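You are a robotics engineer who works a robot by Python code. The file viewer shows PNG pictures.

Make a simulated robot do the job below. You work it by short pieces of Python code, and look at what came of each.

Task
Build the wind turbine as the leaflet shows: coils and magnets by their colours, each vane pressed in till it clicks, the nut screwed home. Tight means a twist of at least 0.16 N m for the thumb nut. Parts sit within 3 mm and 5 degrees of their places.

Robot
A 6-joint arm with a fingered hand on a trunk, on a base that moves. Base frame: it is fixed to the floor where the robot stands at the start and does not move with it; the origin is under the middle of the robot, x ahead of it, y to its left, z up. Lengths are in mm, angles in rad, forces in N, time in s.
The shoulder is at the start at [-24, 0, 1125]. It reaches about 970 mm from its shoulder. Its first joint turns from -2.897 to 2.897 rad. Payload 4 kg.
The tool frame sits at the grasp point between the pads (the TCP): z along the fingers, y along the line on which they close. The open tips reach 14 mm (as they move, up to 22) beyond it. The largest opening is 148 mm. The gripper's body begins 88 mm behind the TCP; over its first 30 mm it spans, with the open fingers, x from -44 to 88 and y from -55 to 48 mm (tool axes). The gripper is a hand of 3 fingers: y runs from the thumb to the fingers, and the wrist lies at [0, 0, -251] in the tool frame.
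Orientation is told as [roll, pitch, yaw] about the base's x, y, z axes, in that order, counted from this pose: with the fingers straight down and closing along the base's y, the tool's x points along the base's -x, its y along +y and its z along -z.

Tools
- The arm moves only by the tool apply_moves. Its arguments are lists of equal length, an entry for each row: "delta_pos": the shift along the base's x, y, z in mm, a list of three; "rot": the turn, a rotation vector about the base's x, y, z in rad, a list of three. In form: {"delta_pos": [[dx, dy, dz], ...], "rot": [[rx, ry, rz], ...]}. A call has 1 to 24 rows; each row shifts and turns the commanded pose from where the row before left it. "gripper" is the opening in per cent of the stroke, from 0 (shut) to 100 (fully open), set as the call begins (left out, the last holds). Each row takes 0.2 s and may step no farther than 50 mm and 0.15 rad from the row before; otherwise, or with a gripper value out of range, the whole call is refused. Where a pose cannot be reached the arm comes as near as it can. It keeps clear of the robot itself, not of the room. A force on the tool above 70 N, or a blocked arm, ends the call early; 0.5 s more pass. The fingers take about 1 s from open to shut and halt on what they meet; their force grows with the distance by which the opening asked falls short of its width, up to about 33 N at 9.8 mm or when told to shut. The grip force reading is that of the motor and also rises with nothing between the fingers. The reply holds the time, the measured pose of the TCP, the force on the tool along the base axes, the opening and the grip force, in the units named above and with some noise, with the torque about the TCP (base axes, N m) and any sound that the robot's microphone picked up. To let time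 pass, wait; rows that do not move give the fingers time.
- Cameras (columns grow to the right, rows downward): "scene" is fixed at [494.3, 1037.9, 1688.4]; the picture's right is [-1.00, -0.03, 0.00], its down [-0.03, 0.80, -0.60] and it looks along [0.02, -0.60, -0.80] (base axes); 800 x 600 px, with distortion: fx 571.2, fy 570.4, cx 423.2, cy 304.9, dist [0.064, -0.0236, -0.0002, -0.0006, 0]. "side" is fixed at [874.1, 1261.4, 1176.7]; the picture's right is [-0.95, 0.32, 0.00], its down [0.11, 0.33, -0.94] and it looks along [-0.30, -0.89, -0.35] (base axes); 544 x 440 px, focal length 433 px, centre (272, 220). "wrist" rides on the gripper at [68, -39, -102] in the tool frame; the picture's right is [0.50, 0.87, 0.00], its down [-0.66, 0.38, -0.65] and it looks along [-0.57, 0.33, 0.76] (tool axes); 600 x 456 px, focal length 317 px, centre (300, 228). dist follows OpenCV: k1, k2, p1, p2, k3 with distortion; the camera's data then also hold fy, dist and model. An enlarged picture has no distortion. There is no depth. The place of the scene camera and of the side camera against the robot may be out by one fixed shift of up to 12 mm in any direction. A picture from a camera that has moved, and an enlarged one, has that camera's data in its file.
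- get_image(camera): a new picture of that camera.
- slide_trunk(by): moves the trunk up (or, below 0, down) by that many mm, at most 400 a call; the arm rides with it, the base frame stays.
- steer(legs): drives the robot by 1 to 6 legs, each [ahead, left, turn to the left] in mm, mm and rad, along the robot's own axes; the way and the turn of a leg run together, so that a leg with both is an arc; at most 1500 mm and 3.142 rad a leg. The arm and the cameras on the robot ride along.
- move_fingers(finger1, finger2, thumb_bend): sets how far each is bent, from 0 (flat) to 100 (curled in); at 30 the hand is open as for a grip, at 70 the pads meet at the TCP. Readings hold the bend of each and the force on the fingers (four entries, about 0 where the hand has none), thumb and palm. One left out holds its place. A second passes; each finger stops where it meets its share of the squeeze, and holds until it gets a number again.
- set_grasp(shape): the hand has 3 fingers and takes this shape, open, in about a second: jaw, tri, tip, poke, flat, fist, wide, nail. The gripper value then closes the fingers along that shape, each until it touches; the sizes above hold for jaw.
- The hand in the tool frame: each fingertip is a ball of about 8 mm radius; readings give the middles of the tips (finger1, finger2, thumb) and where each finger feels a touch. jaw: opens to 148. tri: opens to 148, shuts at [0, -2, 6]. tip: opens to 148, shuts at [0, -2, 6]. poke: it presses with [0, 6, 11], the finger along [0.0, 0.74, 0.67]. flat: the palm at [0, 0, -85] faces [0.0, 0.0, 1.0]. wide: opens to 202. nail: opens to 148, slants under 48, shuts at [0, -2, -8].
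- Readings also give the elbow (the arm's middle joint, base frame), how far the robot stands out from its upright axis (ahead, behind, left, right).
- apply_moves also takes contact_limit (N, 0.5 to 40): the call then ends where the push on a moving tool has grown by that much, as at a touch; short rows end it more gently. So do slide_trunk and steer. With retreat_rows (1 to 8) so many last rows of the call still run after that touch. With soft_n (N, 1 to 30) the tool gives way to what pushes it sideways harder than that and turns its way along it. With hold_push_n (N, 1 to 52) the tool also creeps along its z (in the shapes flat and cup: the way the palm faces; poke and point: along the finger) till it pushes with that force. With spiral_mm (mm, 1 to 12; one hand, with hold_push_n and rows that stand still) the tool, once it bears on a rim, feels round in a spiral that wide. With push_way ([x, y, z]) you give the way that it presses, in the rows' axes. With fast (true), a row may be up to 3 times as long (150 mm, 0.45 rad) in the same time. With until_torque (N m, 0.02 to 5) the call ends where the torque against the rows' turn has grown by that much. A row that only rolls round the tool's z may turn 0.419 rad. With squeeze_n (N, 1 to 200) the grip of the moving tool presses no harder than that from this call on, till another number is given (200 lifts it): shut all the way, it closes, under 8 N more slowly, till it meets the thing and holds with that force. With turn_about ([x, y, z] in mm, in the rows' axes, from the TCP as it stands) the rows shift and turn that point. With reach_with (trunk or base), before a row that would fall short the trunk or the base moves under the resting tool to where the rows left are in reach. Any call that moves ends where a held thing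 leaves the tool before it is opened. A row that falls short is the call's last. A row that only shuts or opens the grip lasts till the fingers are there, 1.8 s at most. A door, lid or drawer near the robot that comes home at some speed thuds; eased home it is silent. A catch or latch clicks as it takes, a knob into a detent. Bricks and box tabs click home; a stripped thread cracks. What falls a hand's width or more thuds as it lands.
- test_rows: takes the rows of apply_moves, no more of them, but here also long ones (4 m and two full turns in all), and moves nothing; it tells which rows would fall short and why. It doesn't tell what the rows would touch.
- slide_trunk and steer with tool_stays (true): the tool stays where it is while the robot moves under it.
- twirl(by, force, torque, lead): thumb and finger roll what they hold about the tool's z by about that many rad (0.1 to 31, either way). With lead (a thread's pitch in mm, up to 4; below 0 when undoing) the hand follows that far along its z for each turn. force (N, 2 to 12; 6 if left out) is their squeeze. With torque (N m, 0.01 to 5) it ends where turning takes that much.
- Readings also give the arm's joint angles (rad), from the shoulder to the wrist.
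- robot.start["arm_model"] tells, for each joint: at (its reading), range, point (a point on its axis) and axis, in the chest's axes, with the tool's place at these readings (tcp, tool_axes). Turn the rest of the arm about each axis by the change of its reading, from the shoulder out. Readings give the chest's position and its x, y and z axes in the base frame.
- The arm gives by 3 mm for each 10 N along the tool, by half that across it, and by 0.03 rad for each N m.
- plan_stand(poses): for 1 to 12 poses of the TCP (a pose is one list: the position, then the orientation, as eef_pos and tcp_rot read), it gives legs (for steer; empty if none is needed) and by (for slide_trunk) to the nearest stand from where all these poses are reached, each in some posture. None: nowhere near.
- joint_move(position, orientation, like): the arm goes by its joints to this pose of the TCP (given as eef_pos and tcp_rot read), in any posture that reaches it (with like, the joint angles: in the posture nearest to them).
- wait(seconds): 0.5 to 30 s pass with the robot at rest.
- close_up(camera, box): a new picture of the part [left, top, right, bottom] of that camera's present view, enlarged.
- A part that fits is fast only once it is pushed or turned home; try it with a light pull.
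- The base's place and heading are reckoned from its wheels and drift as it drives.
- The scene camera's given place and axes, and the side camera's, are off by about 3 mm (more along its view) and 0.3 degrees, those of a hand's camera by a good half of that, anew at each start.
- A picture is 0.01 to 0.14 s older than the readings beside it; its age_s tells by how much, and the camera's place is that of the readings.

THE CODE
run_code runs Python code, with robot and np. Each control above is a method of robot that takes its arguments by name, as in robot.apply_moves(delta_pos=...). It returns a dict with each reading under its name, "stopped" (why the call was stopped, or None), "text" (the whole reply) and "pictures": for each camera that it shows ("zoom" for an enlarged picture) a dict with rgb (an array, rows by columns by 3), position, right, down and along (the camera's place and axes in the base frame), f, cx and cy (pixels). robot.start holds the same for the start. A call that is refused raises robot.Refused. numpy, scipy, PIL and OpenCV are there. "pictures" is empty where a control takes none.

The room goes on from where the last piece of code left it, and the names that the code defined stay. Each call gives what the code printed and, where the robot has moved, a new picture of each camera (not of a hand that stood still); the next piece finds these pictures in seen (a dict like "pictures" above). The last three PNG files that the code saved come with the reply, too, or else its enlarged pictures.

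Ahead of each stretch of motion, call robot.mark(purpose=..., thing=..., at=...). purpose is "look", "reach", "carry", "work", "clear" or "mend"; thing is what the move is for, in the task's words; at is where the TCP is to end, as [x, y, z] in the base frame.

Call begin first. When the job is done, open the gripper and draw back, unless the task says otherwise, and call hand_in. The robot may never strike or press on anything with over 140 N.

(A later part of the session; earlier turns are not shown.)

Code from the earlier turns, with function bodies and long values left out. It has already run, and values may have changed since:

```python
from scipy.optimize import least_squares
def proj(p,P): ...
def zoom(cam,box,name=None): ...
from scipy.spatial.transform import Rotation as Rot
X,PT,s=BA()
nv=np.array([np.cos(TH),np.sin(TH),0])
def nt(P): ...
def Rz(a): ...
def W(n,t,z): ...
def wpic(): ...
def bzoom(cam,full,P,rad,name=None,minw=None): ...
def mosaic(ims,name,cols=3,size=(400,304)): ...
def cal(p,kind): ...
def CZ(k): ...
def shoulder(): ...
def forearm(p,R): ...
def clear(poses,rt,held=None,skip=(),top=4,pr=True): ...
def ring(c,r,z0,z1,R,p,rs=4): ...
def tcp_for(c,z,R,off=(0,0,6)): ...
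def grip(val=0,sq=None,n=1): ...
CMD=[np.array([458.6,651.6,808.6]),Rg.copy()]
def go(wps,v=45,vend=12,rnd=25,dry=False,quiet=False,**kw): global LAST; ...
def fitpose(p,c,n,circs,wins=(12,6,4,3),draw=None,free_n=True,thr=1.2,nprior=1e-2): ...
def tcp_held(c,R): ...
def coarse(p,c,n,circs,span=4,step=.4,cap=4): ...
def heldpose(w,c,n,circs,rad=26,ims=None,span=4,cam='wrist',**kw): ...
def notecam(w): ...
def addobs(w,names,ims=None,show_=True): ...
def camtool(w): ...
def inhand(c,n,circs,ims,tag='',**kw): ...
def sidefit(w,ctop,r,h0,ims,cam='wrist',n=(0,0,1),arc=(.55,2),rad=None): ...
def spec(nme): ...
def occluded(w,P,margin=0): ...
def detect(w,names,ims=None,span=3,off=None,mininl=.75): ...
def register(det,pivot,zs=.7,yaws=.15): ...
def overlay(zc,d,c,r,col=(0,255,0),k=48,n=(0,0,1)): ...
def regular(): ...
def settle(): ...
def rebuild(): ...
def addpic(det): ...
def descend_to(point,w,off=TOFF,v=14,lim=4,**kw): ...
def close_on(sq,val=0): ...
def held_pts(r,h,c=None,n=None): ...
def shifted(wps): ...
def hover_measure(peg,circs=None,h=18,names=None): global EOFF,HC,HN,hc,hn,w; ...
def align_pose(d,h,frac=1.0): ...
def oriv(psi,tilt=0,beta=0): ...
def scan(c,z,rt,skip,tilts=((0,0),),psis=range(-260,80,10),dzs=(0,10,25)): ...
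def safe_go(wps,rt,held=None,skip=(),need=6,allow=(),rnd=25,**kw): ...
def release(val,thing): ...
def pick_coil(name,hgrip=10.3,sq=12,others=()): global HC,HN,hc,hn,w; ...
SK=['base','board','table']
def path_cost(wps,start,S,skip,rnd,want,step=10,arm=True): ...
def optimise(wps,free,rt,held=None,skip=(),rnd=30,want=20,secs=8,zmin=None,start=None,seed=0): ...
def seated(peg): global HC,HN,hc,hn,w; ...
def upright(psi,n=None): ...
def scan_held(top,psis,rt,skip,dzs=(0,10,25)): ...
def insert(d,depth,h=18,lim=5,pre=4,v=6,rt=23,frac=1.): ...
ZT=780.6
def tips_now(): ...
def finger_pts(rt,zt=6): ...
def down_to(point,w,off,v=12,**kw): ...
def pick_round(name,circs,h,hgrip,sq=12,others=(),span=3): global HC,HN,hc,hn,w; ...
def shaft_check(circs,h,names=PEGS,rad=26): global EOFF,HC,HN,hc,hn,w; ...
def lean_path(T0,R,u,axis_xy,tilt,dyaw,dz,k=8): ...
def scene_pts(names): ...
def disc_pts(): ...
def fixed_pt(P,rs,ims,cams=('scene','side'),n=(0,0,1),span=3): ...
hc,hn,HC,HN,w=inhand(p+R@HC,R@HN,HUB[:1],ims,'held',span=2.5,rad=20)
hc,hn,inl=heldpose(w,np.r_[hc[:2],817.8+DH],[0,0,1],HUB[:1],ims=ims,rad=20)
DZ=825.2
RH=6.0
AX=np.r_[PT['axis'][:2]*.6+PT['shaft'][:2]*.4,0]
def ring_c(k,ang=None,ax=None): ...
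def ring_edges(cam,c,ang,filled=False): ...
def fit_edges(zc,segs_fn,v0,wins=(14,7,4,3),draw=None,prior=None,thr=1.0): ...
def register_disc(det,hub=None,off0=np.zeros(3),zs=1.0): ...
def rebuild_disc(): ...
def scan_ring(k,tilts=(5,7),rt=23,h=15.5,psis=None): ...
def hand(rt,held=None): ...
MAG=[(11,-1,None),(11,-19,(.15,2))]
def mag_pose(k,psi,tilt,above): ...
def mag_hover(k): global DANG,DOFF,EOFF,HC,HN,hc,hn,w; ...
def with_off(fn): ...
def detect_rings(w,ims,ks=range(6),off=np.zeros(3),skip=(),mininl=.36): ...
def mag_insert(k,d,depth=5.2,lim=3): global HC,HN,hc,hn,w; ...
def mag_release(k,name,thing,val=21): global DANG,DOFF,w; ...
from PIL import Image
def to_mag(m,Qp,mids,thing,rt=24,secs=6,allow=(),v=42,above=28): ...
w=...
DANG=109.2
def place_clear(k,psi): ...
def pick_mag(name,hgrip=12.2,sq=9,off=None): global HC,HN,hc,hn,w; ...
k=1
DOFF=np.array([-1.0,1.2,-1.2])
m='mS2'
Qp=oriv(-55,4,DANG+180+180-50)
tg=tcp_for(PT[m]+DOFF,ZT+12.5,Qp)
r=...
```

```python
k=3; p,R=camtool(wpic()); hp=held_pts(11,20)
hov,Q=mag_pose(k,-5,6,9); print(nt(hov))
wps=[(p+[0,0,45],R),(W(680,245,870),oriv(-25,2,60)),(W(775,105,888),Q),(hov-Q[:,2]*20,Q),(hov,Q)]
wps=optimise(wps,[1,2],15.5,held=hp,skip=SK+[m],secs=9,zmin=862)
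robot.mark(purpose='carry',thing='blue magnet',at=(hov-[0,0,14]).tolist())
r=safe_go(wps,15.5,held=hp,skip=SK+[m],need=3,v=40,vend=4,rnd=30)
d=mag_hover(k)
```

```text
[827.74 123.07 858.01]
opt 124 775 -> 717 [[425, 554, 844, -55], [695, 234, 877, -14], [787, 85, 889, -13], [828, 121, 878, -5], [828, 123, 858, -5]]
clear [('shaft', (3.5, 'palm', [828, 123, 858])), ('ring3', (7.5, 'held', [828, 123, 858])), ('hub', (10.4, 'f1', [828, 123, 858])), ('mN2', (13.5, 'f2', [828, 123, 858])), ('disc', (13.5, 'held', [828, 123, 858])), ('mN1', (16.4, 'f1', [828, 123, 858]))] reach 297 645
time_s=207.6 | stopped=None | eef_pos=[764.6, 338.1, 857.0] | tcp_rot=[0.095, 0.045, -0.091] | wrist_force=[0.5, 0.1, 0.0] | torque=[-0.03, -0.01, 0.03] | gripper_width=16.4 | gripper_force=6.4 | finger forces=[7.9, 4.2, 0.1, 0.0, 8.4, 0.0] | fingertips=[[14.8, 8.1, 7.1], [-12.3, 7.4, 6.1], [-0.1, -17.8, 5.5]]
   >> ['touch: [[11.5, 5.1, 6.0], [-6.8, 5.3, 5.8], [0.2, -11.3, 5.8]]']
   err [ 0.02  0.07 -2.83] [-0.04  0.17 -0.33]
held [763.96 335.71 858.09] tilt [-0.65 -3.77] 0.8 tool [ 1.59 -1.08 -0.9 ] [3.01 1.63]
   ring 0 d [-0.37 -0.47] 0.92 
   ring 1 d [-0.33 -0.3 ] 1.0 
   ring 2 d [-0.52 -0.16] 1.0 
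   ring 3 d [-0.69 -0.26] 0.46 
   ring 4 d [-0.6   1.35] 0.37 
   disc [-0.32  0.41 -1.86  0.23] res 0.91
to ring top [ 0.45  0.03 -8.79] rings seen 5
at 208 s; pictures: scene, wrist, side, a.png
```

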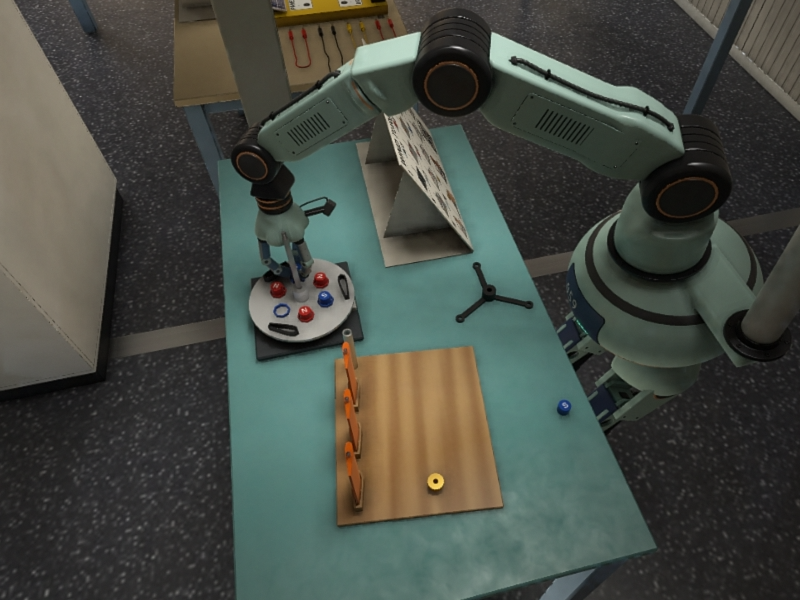

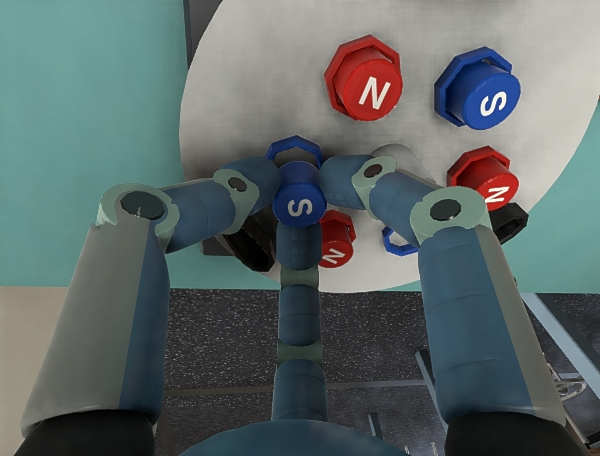

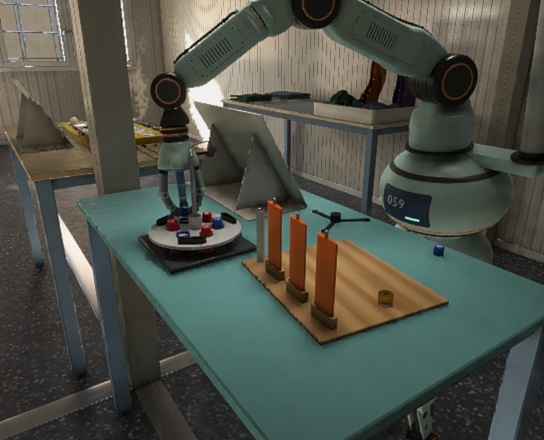

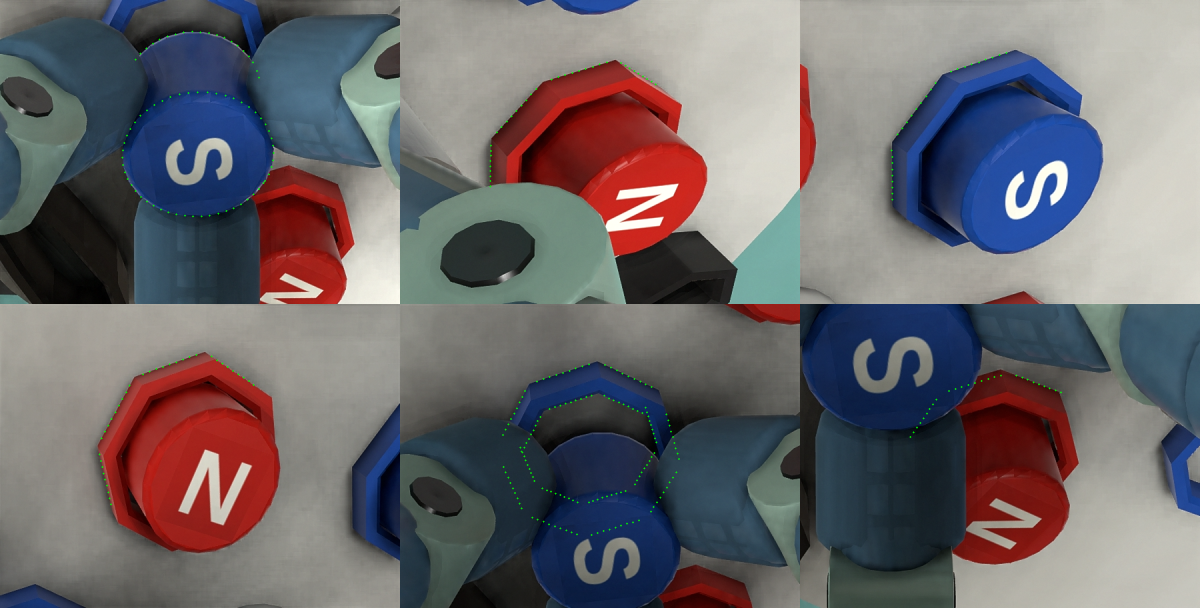

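```python
ims=[]; dr=detect_rings(w,ims,off=DOFF,skip=(4,5)); v=register_disc(dr,off0=DOFF); DANG+=v[3]; DOFF=v[:3].copy(); rebuild_disc()
d=ring_c(k)+DOFF-(hc-20*hn); print(d)
assert np.abs(d[:2]).max()<2
e=mag_insert(k,d,depth=5.5)
```

```text
ring 0 d [-0.02  0.17] 0.83 
   ring 1 d [-0.3   0.29] 1.0 
   ring 2 d [-0.61  0.15] 1.0 
   ring 3 d [-0.62 -0.13] 0.47 
   disc [-0.37 -0.09 -1.75 -0.38] res 0.03
[ 0.1  -0.57 -8.68]
time_s=209.3 | stopped=stopped in row 4: the force on the tool changed by as much as was asked; the commanded pose now lies on the row's line, as far along as the tool got | eef_pos=[765.1, 337.5, 843.6] | tcp_rot=[0.097, 0.042, -0.092] | wrist_force=[-0.6, 0.7, 0.8] | torque=[0.01, -0.03, -0.06] | gripper_width=16.2 | gripper_force=7.4 | finger forces=[8.5, 5.6, 0.1, 0.0, 8.1, 0.0] | fingertips=[[14.8, 9.2, 7.0], [-11.3, 7.1, 5.6], [-0.5, -16.8, 5.0]]
   >> ['touch: [[11.0, 5.2, 6.0], [-7.7, 4.5, 8.4], [0.2, -12.8, 5.6]]', "stopped in row 4: the force on the tool changed by as much as was asked; the commanded pose now lies on the row's line, as far along as the tool got"]
   err [0. 0. 0.] [0. 0. 0.]
down [764.2  335.55 846.26] tilt [-1.23 -4.05] 0.66 tool [ 1.56 -0.69 -0.6 ] [3.27 1.34]
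   ring 0 d [0.32 2.65] 0.56 
   ring 1 d [-0.35  2.17] 1.0 
   ring 2 d [-0.61  1.43] 1.0 
   ring 3 d [-0.04  0.98] 0.26 REJECTED
   ring 4 d [0.7  1.45] 0.59 
   disc [-0.51  0.63 -0.24 -0.38] res 0.16
magnet bottom - ring top [ 0.79 -0.1  -4.65]
at 209 s; pictures: scene, wrist, side, a.png
```

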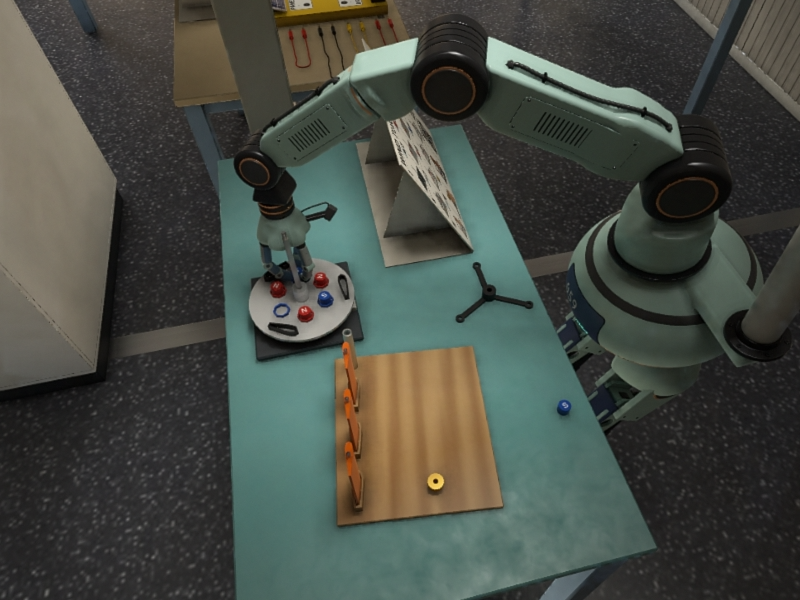

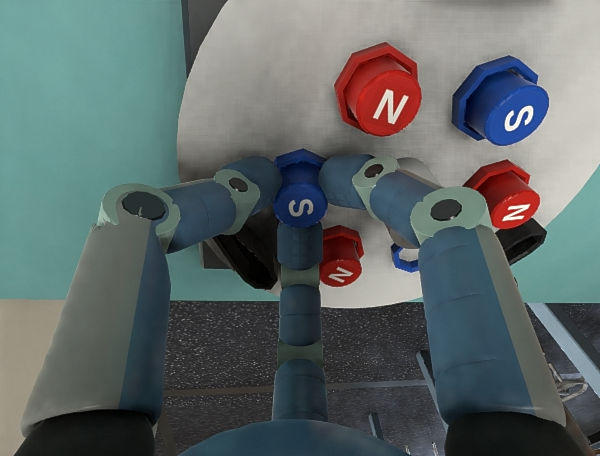

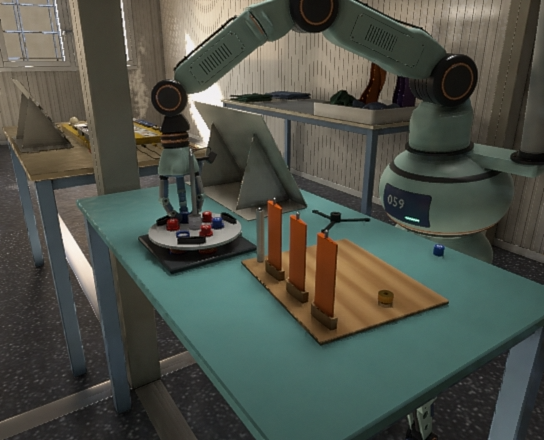

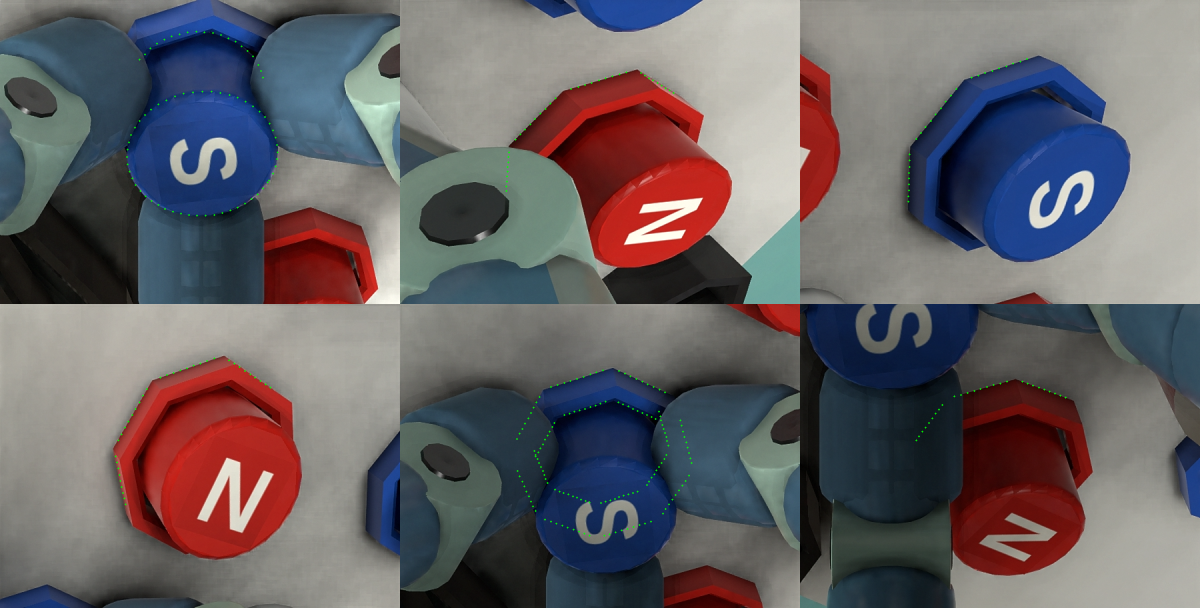

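```python
mag_release(k,m,'blue magnet')
```

```text
time_s=210.2 | stopped=None | wrist_force=[0.7, -0.2, 0.4] | gripper_width=31.0 | finger forces=[0.0, 0.0, 0.0, 0.0, 0.0, 0.0]
   >> ['mean force: [-0.23, 0.57, 0.77]']
   ring 1 d [-1.34  2.2 ] 1.0 
   ring 2 d [-1.71  1.46] 1.0 
   ring 3 d [-1.13  0.89] 1.0 
   ring 4 d [-0.32  1.23] 0.7 
   ring 5 d [0.34 2.27] 0.42 
   disc [-1.53  0.44 -0.09 -0.56] res 0.31
seated? [ 0.61 -0.16 -0.65] tilt [-1.53  0.17] 0.69
at 210 s; pictures: scene, wrist, side, a.png
```

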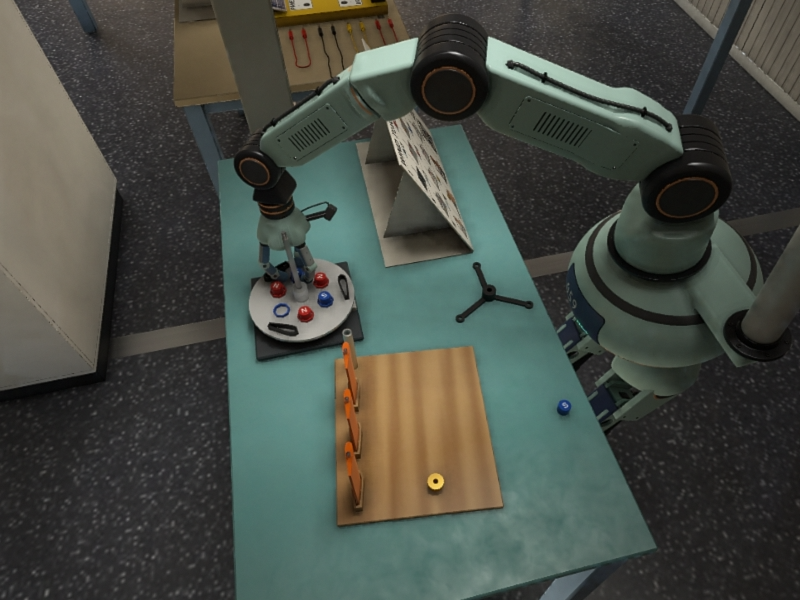

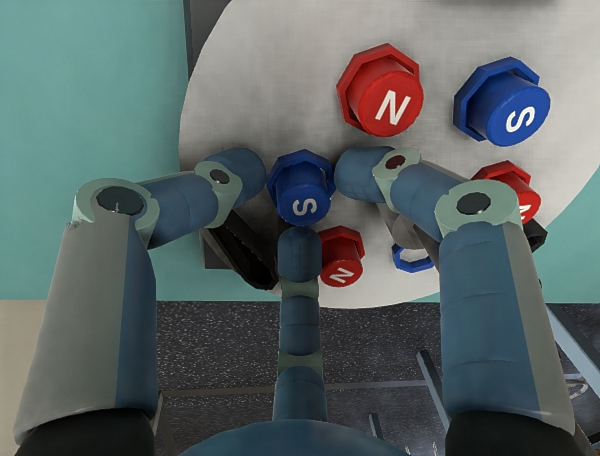

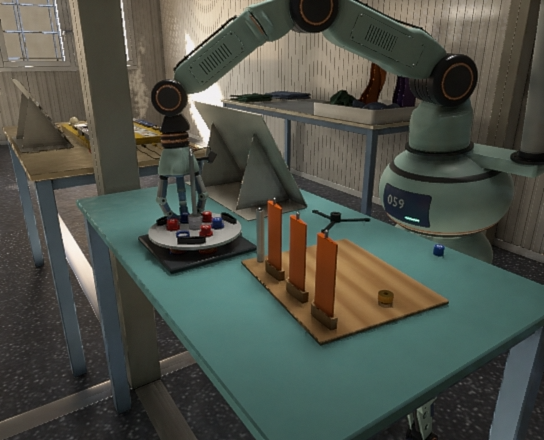

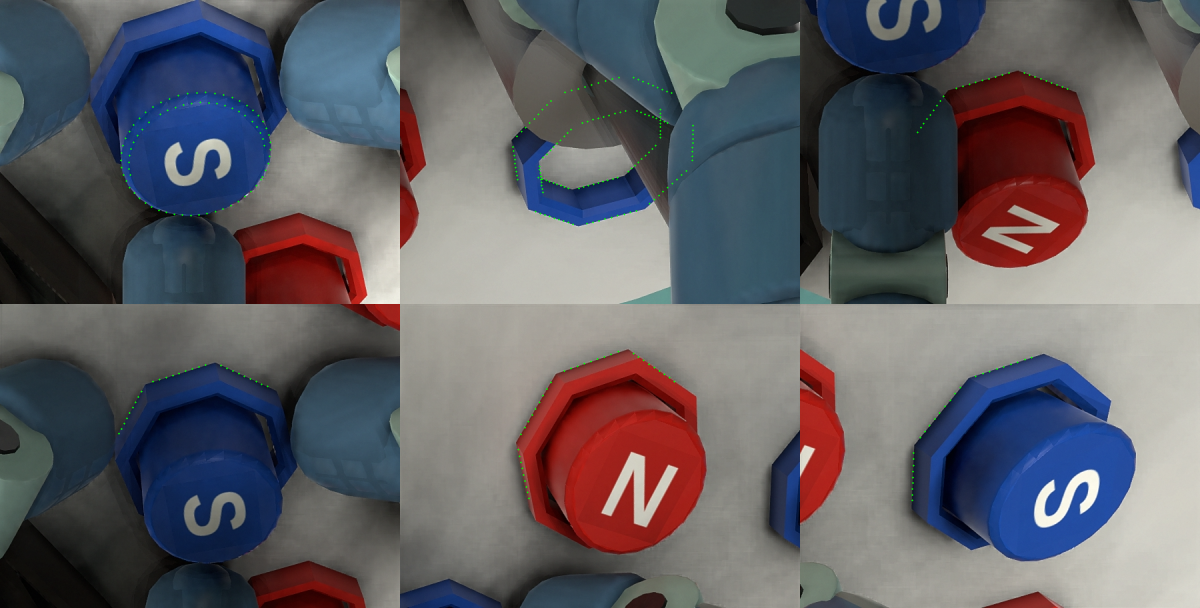

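```python
DOFF=np.array([-0.8,.8,-1.0]); rebuild_disc()
m='mS1'; Qp=oriv(-115,5.5,DANG+300+180+10)
tg=tcp_for(PT[m]+DOFF,ZT+12.5,Qp); clear([(tg,Qp),(tg-Qp[:,2]*47,Qp)],24,skip=SK+[m])
r=to_mag(m,Qp,[(W(785,88,890),oriv(-15,5,110)),(W(690,220,880),oriv(-40,2,160)),(W(520,400,865),oriv(-90,4,230))],'blue magnet',allow=('sock2','mN1','mN2','ring2','ring4'),above=29,secs=10)
assert not r['stopped']
pick_mag(m,13.0,9)
```

```text
clear [('nut', (182.3, 'f1', [409, 493, 799])), ('sp', (207.0, 'f2', [409, 493, 799])), ('v2', (290.3, 'f1', [412, 496, 846])), ('v2h', (290.4, 'f1', [409, 493, 799]))] reach 292 296
opt 165 744 -> 707 [[826, 118, 873, -5], [791, 78, 885, -14], [696, 242, 883, -45], [545, 423, 862, -89], [412, 496, 846, -115], [411, 495, 828, -115]]
clear [('ring3', (2.7, 'th', [826, 121, 846])), ('mS2', (3.5, 'f1', [826, 120, 851])), ('disc', (3.6, 'th', [826, 121, 846])), ('shaft', (5.2, 'palm', [826, 121, 846])), ('mN1', (5.8, 'f1', [826, 121, 846])), ('mN2', (5.9, 'f2', [826, 121, 846]))] reach 293 646
time_s=214.6 | stopped=None | eef_pos=[263.4, 589.8, 827.5] | tcp_rot=[-0.01, -0.093, -2.002] | wrist_force=[-0.3, 0.1, 0.9] | torque=[0.01, -0.01, 0.01] | gripper_width=33.1 | gripper_force=0.0 | finger forces=[0.0, 0.1, 0.1, 0.1, 0.1, 0.0] | fingertips=[[21.6, 11.9, 5.5], [-20.3, 12.6, 6.2], [0.4, -25.8, 5.4]]
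   err [-1.9   1.45  1.55] [ 0.08 -0.14  0.27]
mS1 [262.95 583.78 799.72] [-1.06  1.25 -0.69] 0.81
time_s=215.6 | stopped=None | eef_pos=[264.4, 582.5, 797.3] | tcp_rot=[-0.013, -0.091, -1.999] | wrist_force=[-0.3, 0.6, 0.1] | torque=[0.0, -0.01, 0.01] | gripper_width=33.1 | gripper_force=0.0 | finger forces=[0.1, 0.0, 0.0, 0.1, 0.0, 0.1] | fingertips=[[21.6, 11.9, 5.5], [-20.3, 12.6, 6.2], [0.4, -25.8, 5.4]]
   err [0.   0.03 0.22] [ 0.26 -0.03  0.43]
time_s=216.7 | stopped=None | eef_pos=[264.5, 582.6, 797.4] | tcp_rot=[-0.011, -0.091, -1.999] | wrist_force=[-0.1, -0.7, -0.2] | torque=[-0.01, -0.02, 0.0] | gripper_width=17.2 | gripper_force=6.2 | finger forces=[5.7, 5.5, 0.0, 0.1, 6.0, 0.0] | fingertips=[[15.9, 10.7, 6.0], [-12.7, 7.8, 6.2], [0.5, -14.9, 5.9]]
   >> ['mean force: [-0.16, -0.13, 0.19]', 'touch: [[10.5, 6.4, 6.3], [-7.9, 5.5, 5.3], [-0.1, -9.5, 6.2]]']
gripped [266.36 582.31 800.09] tilt [0.81 1.21] 0.87 tool [ 0.95  1.2  -2.56] [-3.83 -0.48]
at 217 s; pictures: scene, wrist, side, a.png
```

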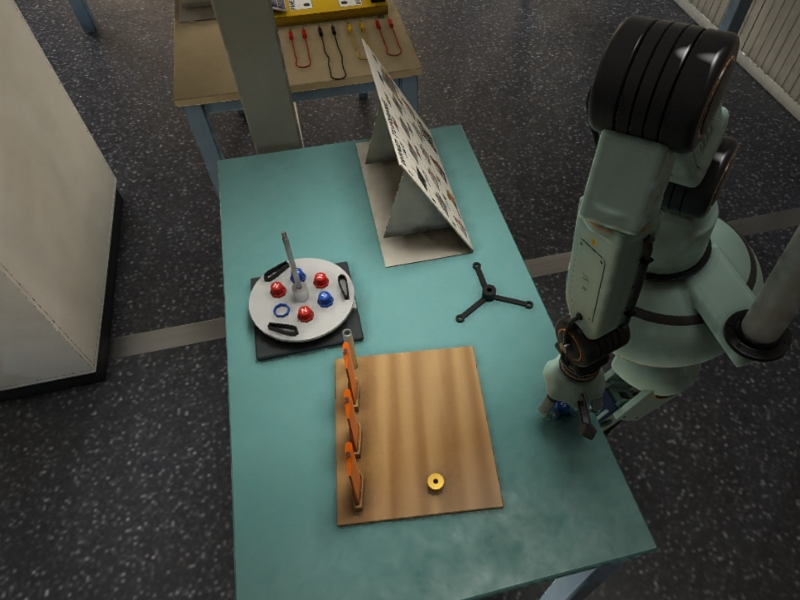

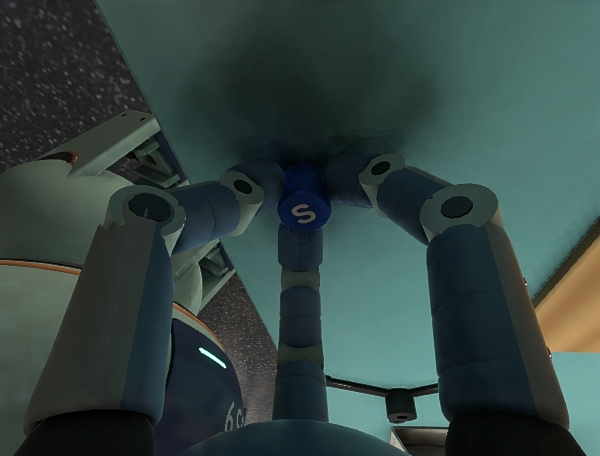

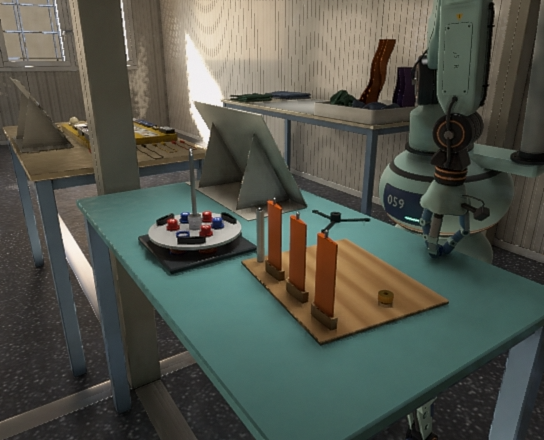

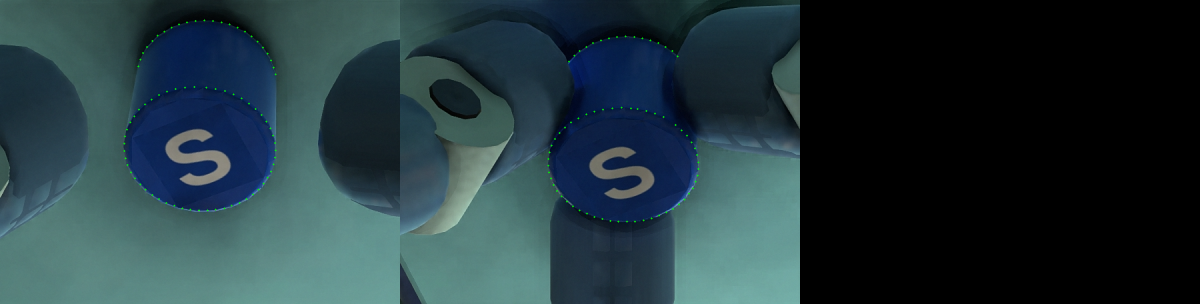

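```python
k=5; p,R=camtool(wpic()); hp=held_pts(11,20)
hov,Q=mag_pose(k,-125,6,9); print(nt(hov))
wps=[(p+[0,0,45]+nv*3,R),(W(700,262,895),oriv(-120,2,240)),(W(835,252,900),Q),(hov-Q[:,2]*20,Q),(hov,Q)]
wps=optimise(wps,[1,2],15.5,held=hp,skip=SK+[m],secs=9,zmin=870)
robot.mark(purpose='carry',thing='blue magnet',at=(hov-[0,0,14]).tolist())
r=safe_go(wps,15.5,held=hp,skip=SK+[m],need=3,v=40,vend=4,rnd=30)
d=mag_hover(k)
```

```text
[862.44 197.56 856.76]
opt 161 2684 -> 884 [[412, 491, 843, -115], [740, 245, 880, -143], [874, 248, 888, -129], [864, 199, 877, -125], [862, 198, 857, -125]]
clear [('shaft', (3.7, 'palm', [862, 198, 857])), ('ring5', (7.7, 'held', [862, 198, 857])), ('hub', (10.1, 'f2', [862, 198, 857])), ('mN3', (12.4, 'th', [862, 198, 857])), ('disc', (13.7, 'held', [862, 198, 857])), ('sock0', (16.5, 'f1', [862, 198, 857]))] reach 290 675
time_s=221.0 | stopped=None | eef_pos=[777.3, 419.6, 857.5] | tcp_rot=[-0.015, -0.098, -2.184] | wrist_force=[0.0, -0.2, -0.1] | torque=[0.01, -0.02, 0.0] | gripper_width=15.9 | gripper_force=6.2 | finger forces=[6.9, 5.9, 0.1, 0.0, 6.3, 0.0] | fingertips=[[15.9, 10.7, 6.0], [-14.0, 8.6, 5.7], [0.5, -14.9, 5.9]]
   >> ['touch: [[10.9, 6.7, 5.7], [-8.3, 5.1, 4.8], [-0.3, -9.8, 6.7]]']
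   err [-1.73  0.07  1.3 ] [ 0.36 -0.09 -0.19]
held [778.88 419.62 862.8 ] tilt [1.6 2.1] 0.88 tool [ 0.83  1.72 -2.42] [-2.96 -0.66]
   ring 0 d [-1.51  0.56] 0.72 
   ring 2 d [-3.34 -0.72] 0.5 
   ring 4 d [ 0.97 -0.55] 0.47 
   ring 5 d [-2.23  0.39] 0.33 REJECTED
   disc [ 0.14  3.7   3.12 -0.64] res 0.77
to ring top [ 3.6   2.19 -8.5 ] rings seen 3
at 221 s; pictures: scene, wrist, side, a.png
```

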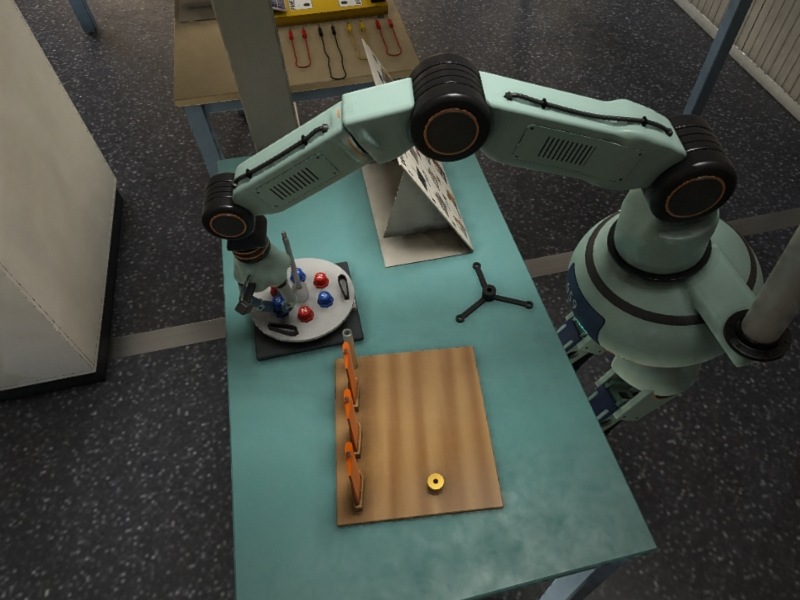

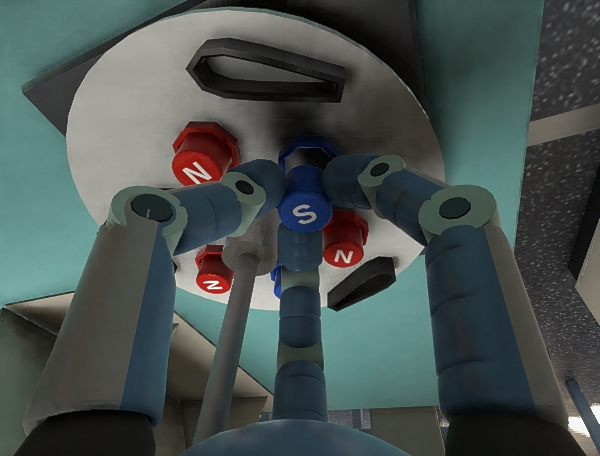

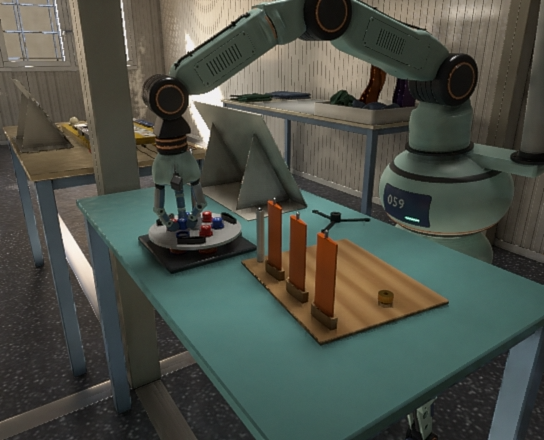

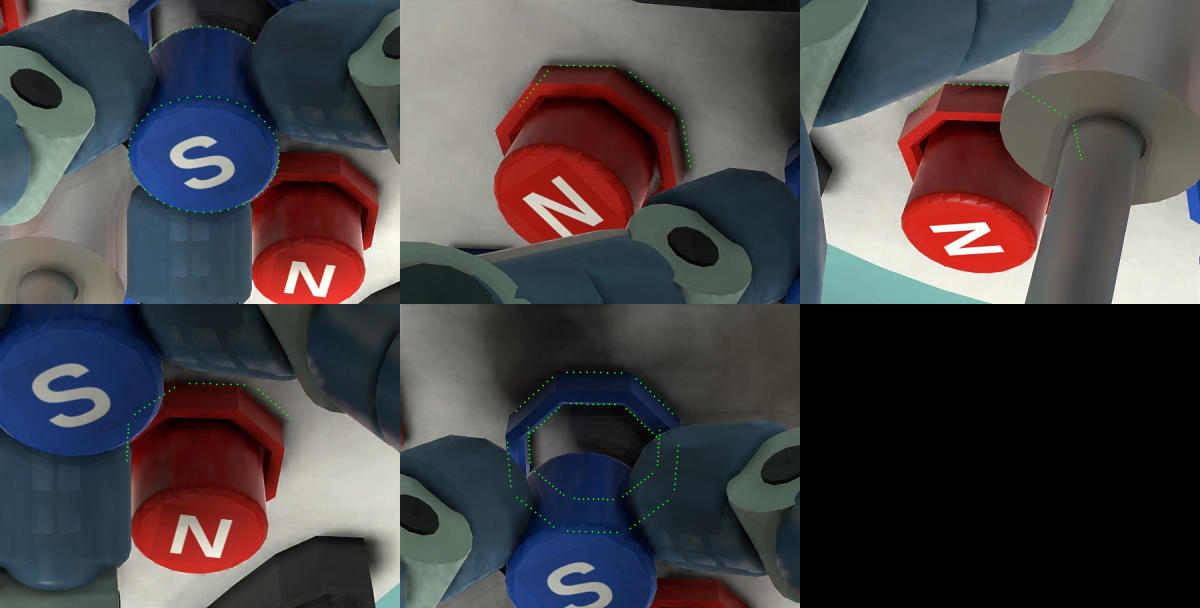

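```python
DANG+=.64; DOFF=np.array([-0.8,.8,-1.0]); rebuild_disc(); print(DANG)
w=wpic()
z=zoom('wrist',[150,10,390,130+62.4]); Image.fromarray(np.clip(z['rgb']*1.6,0,255).astype(np.uint8)).resize((1200,912),Image.BICUBIC).save('a.png')
```

```text
108.07382708071295
at 221 s; pictures: a.png
```

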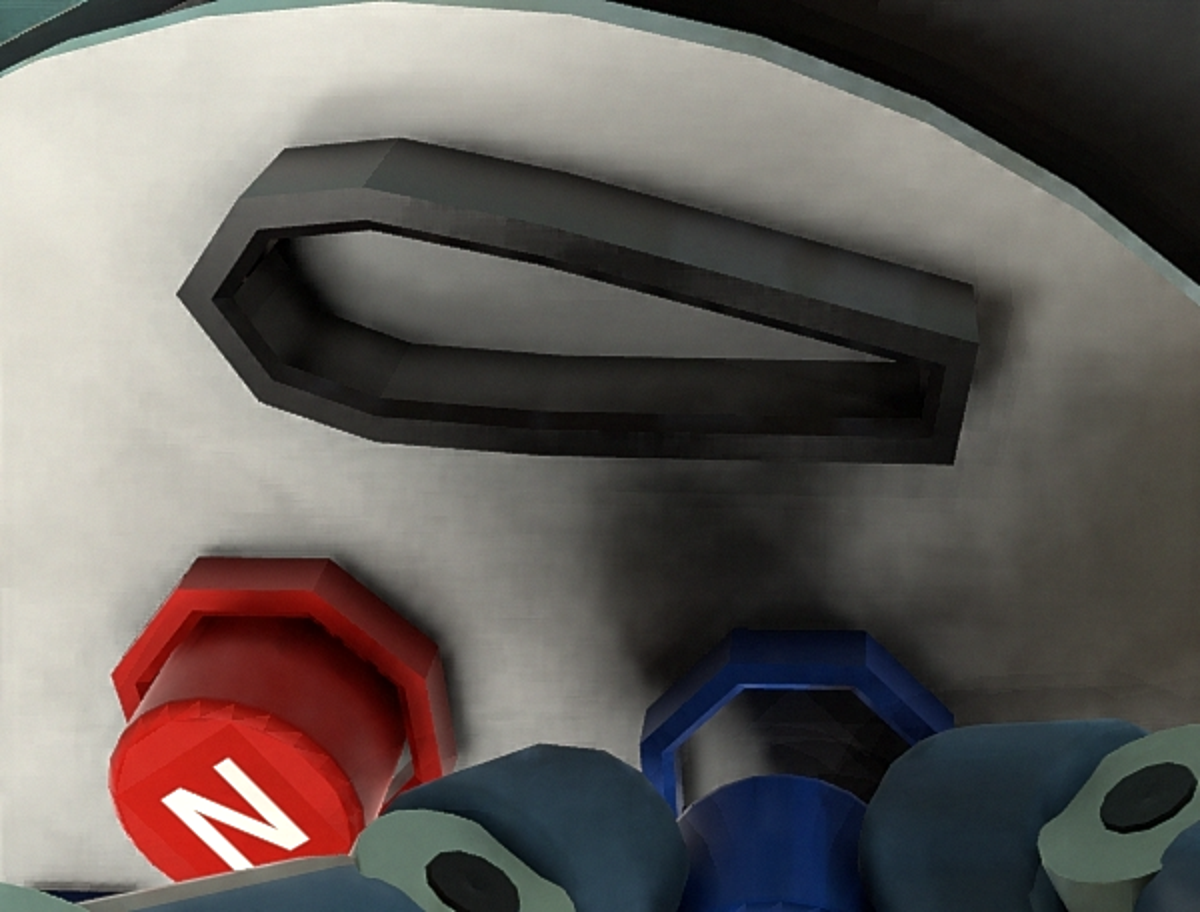

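```python
ZS=z; zc=cal(z,'wrist')
def ringv(k,j,R_,dz,v):
    a=np.radians(DANG+v[3]+45*j); return ring_c(k,DANG+v[3])+v[:3]+[R_*np.cos(a),R_*np.sin(a),dz]
obs=[(0,15.55,-RH,198,557),(0,15.55,-RH,331,559),(0,15.55,-RH,439,648),(0,15.55,0,178,589),(0,15.55,0,320,590),(0,15.55,0,111,675),
     (5,15.55,-RH,733,630),(5,15.55,-RH,864,631),(5,15.55,-RH,952,712),(5,15.55,0,731,668),(5,15.55,0,869,670),(5,15.55,0,641,745)]
v0=np.r_[-1.5,1,-1,0]
ob=[]
for k_,R_,dz,u_,v_ in obs:
    j=min(range(8),key=lambda j:np.linalg.norm(proj(zc,ringv(k_,j,R_,dz,v0))[0]-[u_/2,v_/2])); ob.append((k_,j,R_,dz,u_/2,v_/2))
ims=[]; hb,_,inl=heldpose(w,AX*[1,1,0]+[0,0,855]+DOFF,[0,0,1],[(13.8,0,(-2,2))],ims=ims,free_n=False,span=3,rad=22); print('hub',hb-AX*[1,1,0]-[0,0,855],inl)
def f(v): return np.concatenate([proj(zc,ringv(k_,j,R_,dz,v))[0]-[u_,v_] for k_,j,R_,dz,u_,v_ in ob])
s=least_squares(f,v0); print(s.x,np.round(s.fun,1)); print([o[1] for o in ob])
J=s.jac; print(np.sqrt(np.diag(np.linalg.inv(J.T@J)))*.6)
mosaic(ims,'a.png',1)
```

```text
hub [-1.65  2.81  2.34] 0.95
[-2.15  1.51  0.93 -0.17] [ 0.9 -0.1  0.2 -0.1  0.3 -0.8  0.4  0.3 -2.8  0.9  0.8 -0.2  0.7  0.1  1.3  0.8  0.7  2.1 -0.5 -1.6 -1.5 -1.3 -0.3  0.1]
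[0, 7, 6, 0, 7, 1, 0, 7, 6, 0, 7, 1]
[0.09 0.08 0.15 0.08]
at 221 s; pictures: a.png
```

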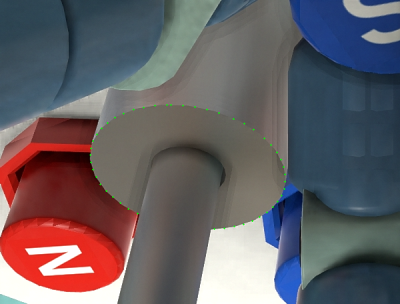

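```python
DANG+=s.x[3]; DOFF=s.x[:3].copy(); rebuild_disc(); ZSP=(zc,DANG,DOFF.copy())
d=ring_c(k)+DOFF-(hc-20*hn); print(d)
q=CMD[0]+d; Q=CMD[1]
r=go([(q+[0,0,3.5],Q),(q-[0,0,5.0],Q)],v=4,vend=2.5,rnd=0,contact_limit=3)
ims=[]; w=wpic(); p,R=camtool(w); hc,hn,HC,HN,w=inhand(p+R@HC,R@HN,MAG,ims,'down',span=2.5,rad=22,nprior=.3)
hb,_,inl=heldpose(w,AX*[1,1,0]+[0,0,855]+DOFF,[0,0,1],[(13.8,0,(-2,2))],ims=ims,free_n=False,span=3,rad=22); print('hub',hb-AX*[1,1,0]-[0,0,855],inl)
print((hc-20*hn)-ring_c(k)-DOFF)
z=bzoom('wrist',w,hc-12*hn,22); ims.append(np.clip(z['rgb']*1.8,0,255)); mosaic(ims,'a.png',3)
```

```text
[  1.03   0.26 -10.69]
time_s=222.7 | stopped=stopped in row 5: the force on the tool changed by as much as was asked; the commanded pose now lies on the row's line, as far along as the tool got | eef_pos=[778.6, 419.0, 845.8] | tcp_rot=[-0.013, -0.097, -2.175] | wrist_force=[0.3, -1.0, 0.2] | torque=[0.01, -0.02, 0.01] | gripper_width=16.5 | gripper_force=7.6 | finger forces=[9.0, 6.6, 0.0, 0.0, 7.2, 0.1] | fingertips=[[15.0, 10.5, 5.6], [-13.7, 7.2, 5.6], [0.5, -14.9, 5.9]]
   >> ['touch: [[10.0, 7.7, 7.2], [-9.3, 4.4, 5.7], [0.7, -9.2, 5.4]]', "stopped in row 5: the force on the tool changed by as much as was asked; the commanded pose now lies on the row's line, as far along as the tool got"]
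   err [0. 0. 0.] [0. 0. 0.]
down [781.98 417.03 848.18] tilt [1.59 1.81] 0.88 tool [ 0.39  1.64 -2.63] [-3.26 -0.55]
hub [-0.89  1.27  0.46] 0.95
[ 2.07 -2.75 -3.94]
at 223 s; pictures: scene, wrist, side, a.png
```

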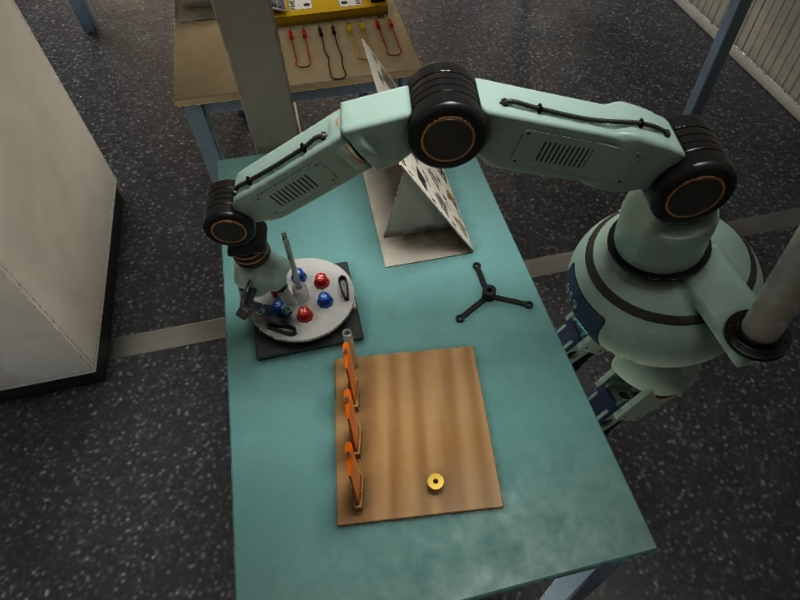

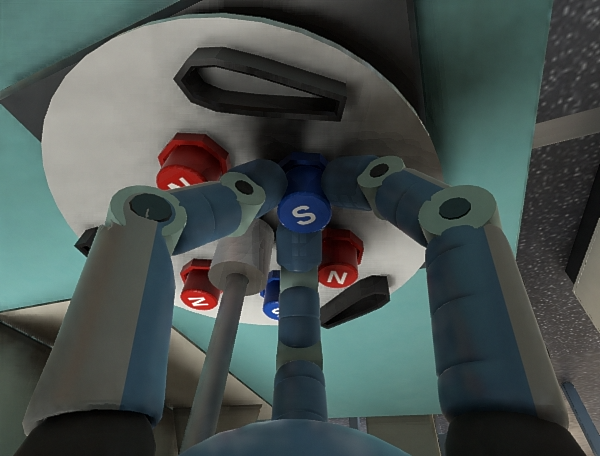

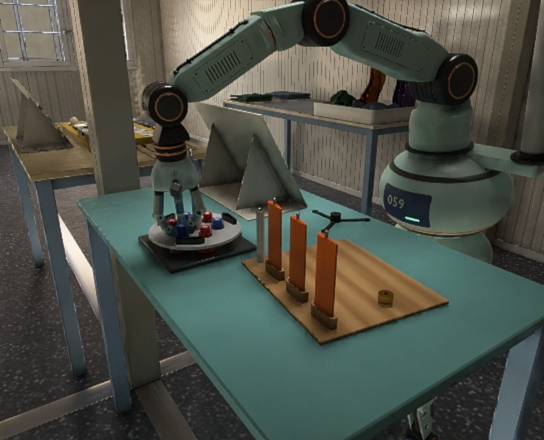

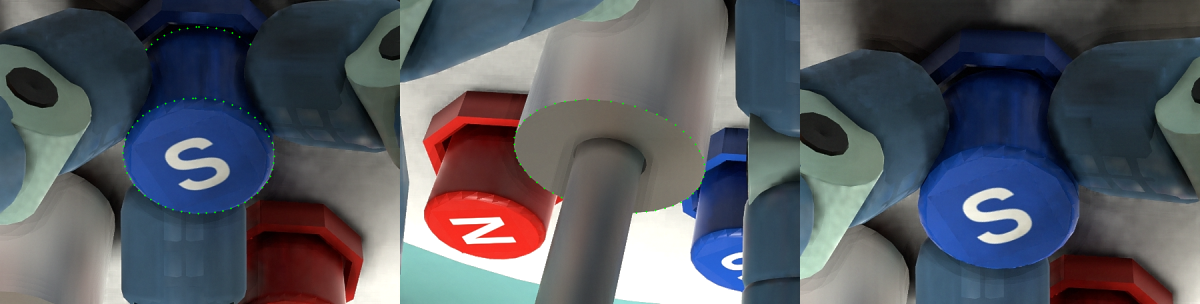

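```python
z=zoom('wrist',[140,30,380,30+182.4]); Image.fromarray(np.clip(z['rgb']*1.7,0,255).astype(np.uint8)).resize((1200,912),Image.BICUBIC).save('a.png')
f_=robot.get_image(camera='side')['pictures']['side']; z2=bzoom('side',f_,ring_c(5),40); Image.fromarray(np.clip(z2['rgb']*1.7,0,255).astype(np.uint8)).save('b.png')
```

```text
at 223 s; pictures: a.png, b.png
```

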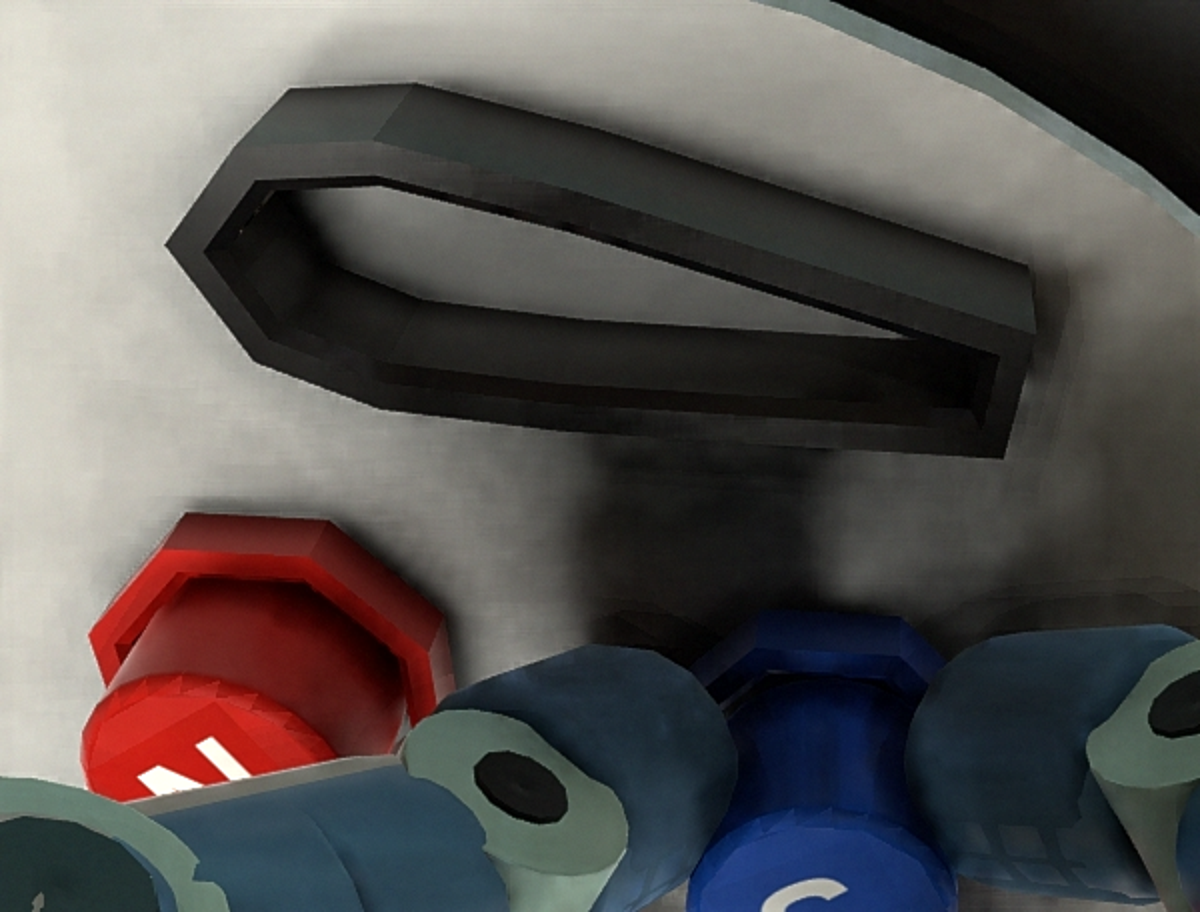

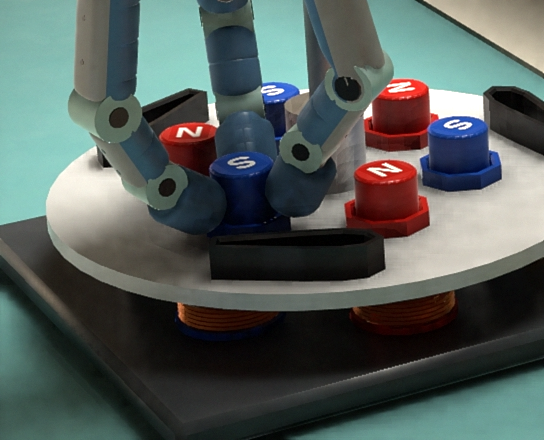

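```python
zc2=cal(z,'wrist')
def dpt(P,v):
    """disc model point (disc frame, angle 0 = ring 0) -> world; v: dx dy dz yaw tx ty"""
    Rr=Rot.from_rotvec(np.radians([v[4],v[5],0])).as_matrix()@Rz(DANG+v[3]); return np.asarray(P,float)@Rr.T+AX*[1,1,0]+[0,0,DZ]+v[:3]
def ringm(k,j,R_,h): return Rz(60*k)@[48,0,0]+Rz(45*j)@[R_,0,0]+[0,0,h]
obs=[(0,0,0,186,513),(0,7,0,331,521),(0,6,0,444,617),(0,0,RH,162,550),(0,7,RH,316,557),(0,1,RH,89,636),(5,0,0,763,612),(5,7,0,903,617),(5,0,RH,759,648),(5,7,RH,903,655)]
hubuv=proj(zc2,hb)[0]
def f(v): return np.r_[np.concatenate([proj(zc2,dpt(ringm(k_,j,15.55,h),v))[0]-[u_/2,v_/2] for k_,j,h,u_,v_ in obs]),proj(zc2,dpt([0,0,855-DZ],v))[0]-hubuv,v[4:]/1.5]
s=least_squares(f,np.r_[DOFF,-3,0,0]); print(s.x,np.round(s.fun,1))
print('bottom - ring top',(hc-20*hn)-dpt(Rz(300)@[48,0,RH],s.x))
```

```text
[-2.08 -0.33 -0.41 -2.39 -0.51  1.61] [ 0.5  0.   0.3 -0.2  0.8 -0.7  0.9 -0.2 -1.4  0.3 -0.8 -0.1 -0.2 -0.9 -0.5  0.3 -0.1  0.4 -0.1  0.7  0.6  0.3 -0.3  1.1]
bottom - ring top [ 0.41  0.4  -1.34]
at 223 s; pictures: none, as the robot has not moved
```

```python
DANG+=s.x[3]; DOFF=s.x[:3].copy(); rebuild_disc()
r=go([(CMD[0]+[-.5,-.5,-3.0],CMD[1])],v=2,vend=2,rnd=0,contact_limit=3)
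ims=[]; w=wpic(); p,R=camtool(w); hc,hn,HC,HN,w=inhand(p+R@HC,R@HN,MAG,ims,'down',span=2.5,rad=22,nprior=.3)
z=zoom('wrist',[140,30,380,30+182.4]); Image.fromarray(np.clip(z['rgb']*1.7,0,255).astype(np.uint8)).resize((1200,912),Image.BICUBIC).save('a.png')
```

```text
time_s=223.8 | stopped=stopped in row 2: the force on the tool changed by as much as was asked; the commanded pose now lies on the row's line, as far along as the tool got | eef_pos=[779.5, 419.4, 844.7] | tcp_rot=[-0.013, -0.096, -2.175] | wrist_force=[0.1, 0.5, 1.9] | torque=[-0.01, -0.06, 0.0] | gripper_width=16.3 | gripper_force=8.2 | finger forces=[10.5, 7.2, 0.0, 0.1, 7.8, 0.0] | fingertips=[[15.9, 8.1, 5.9], [-12.9, 6.1, 4.4], [0.5, -14.9, 5.9]]
   >> ['touch: [[12.4, 6.6, 7.0], [-7.9, 5.4, 5.1], [0.3, -10.6, 5.6]]', "stopped in row 2: the force on the tool changed by as much as was asked; the commanded pose now lies on the row's line, as far along as the tool got"]
   err [0. 0. 0.] [0. 0. 0.]
down [780.48 419.11 848.36] tilt [1.49 2.89] 0.89 tool [ 0.82  1.37 -2.66] [-2.4  -1.18]
at 224 s; pictures: scene, wrist, side, a.png
```

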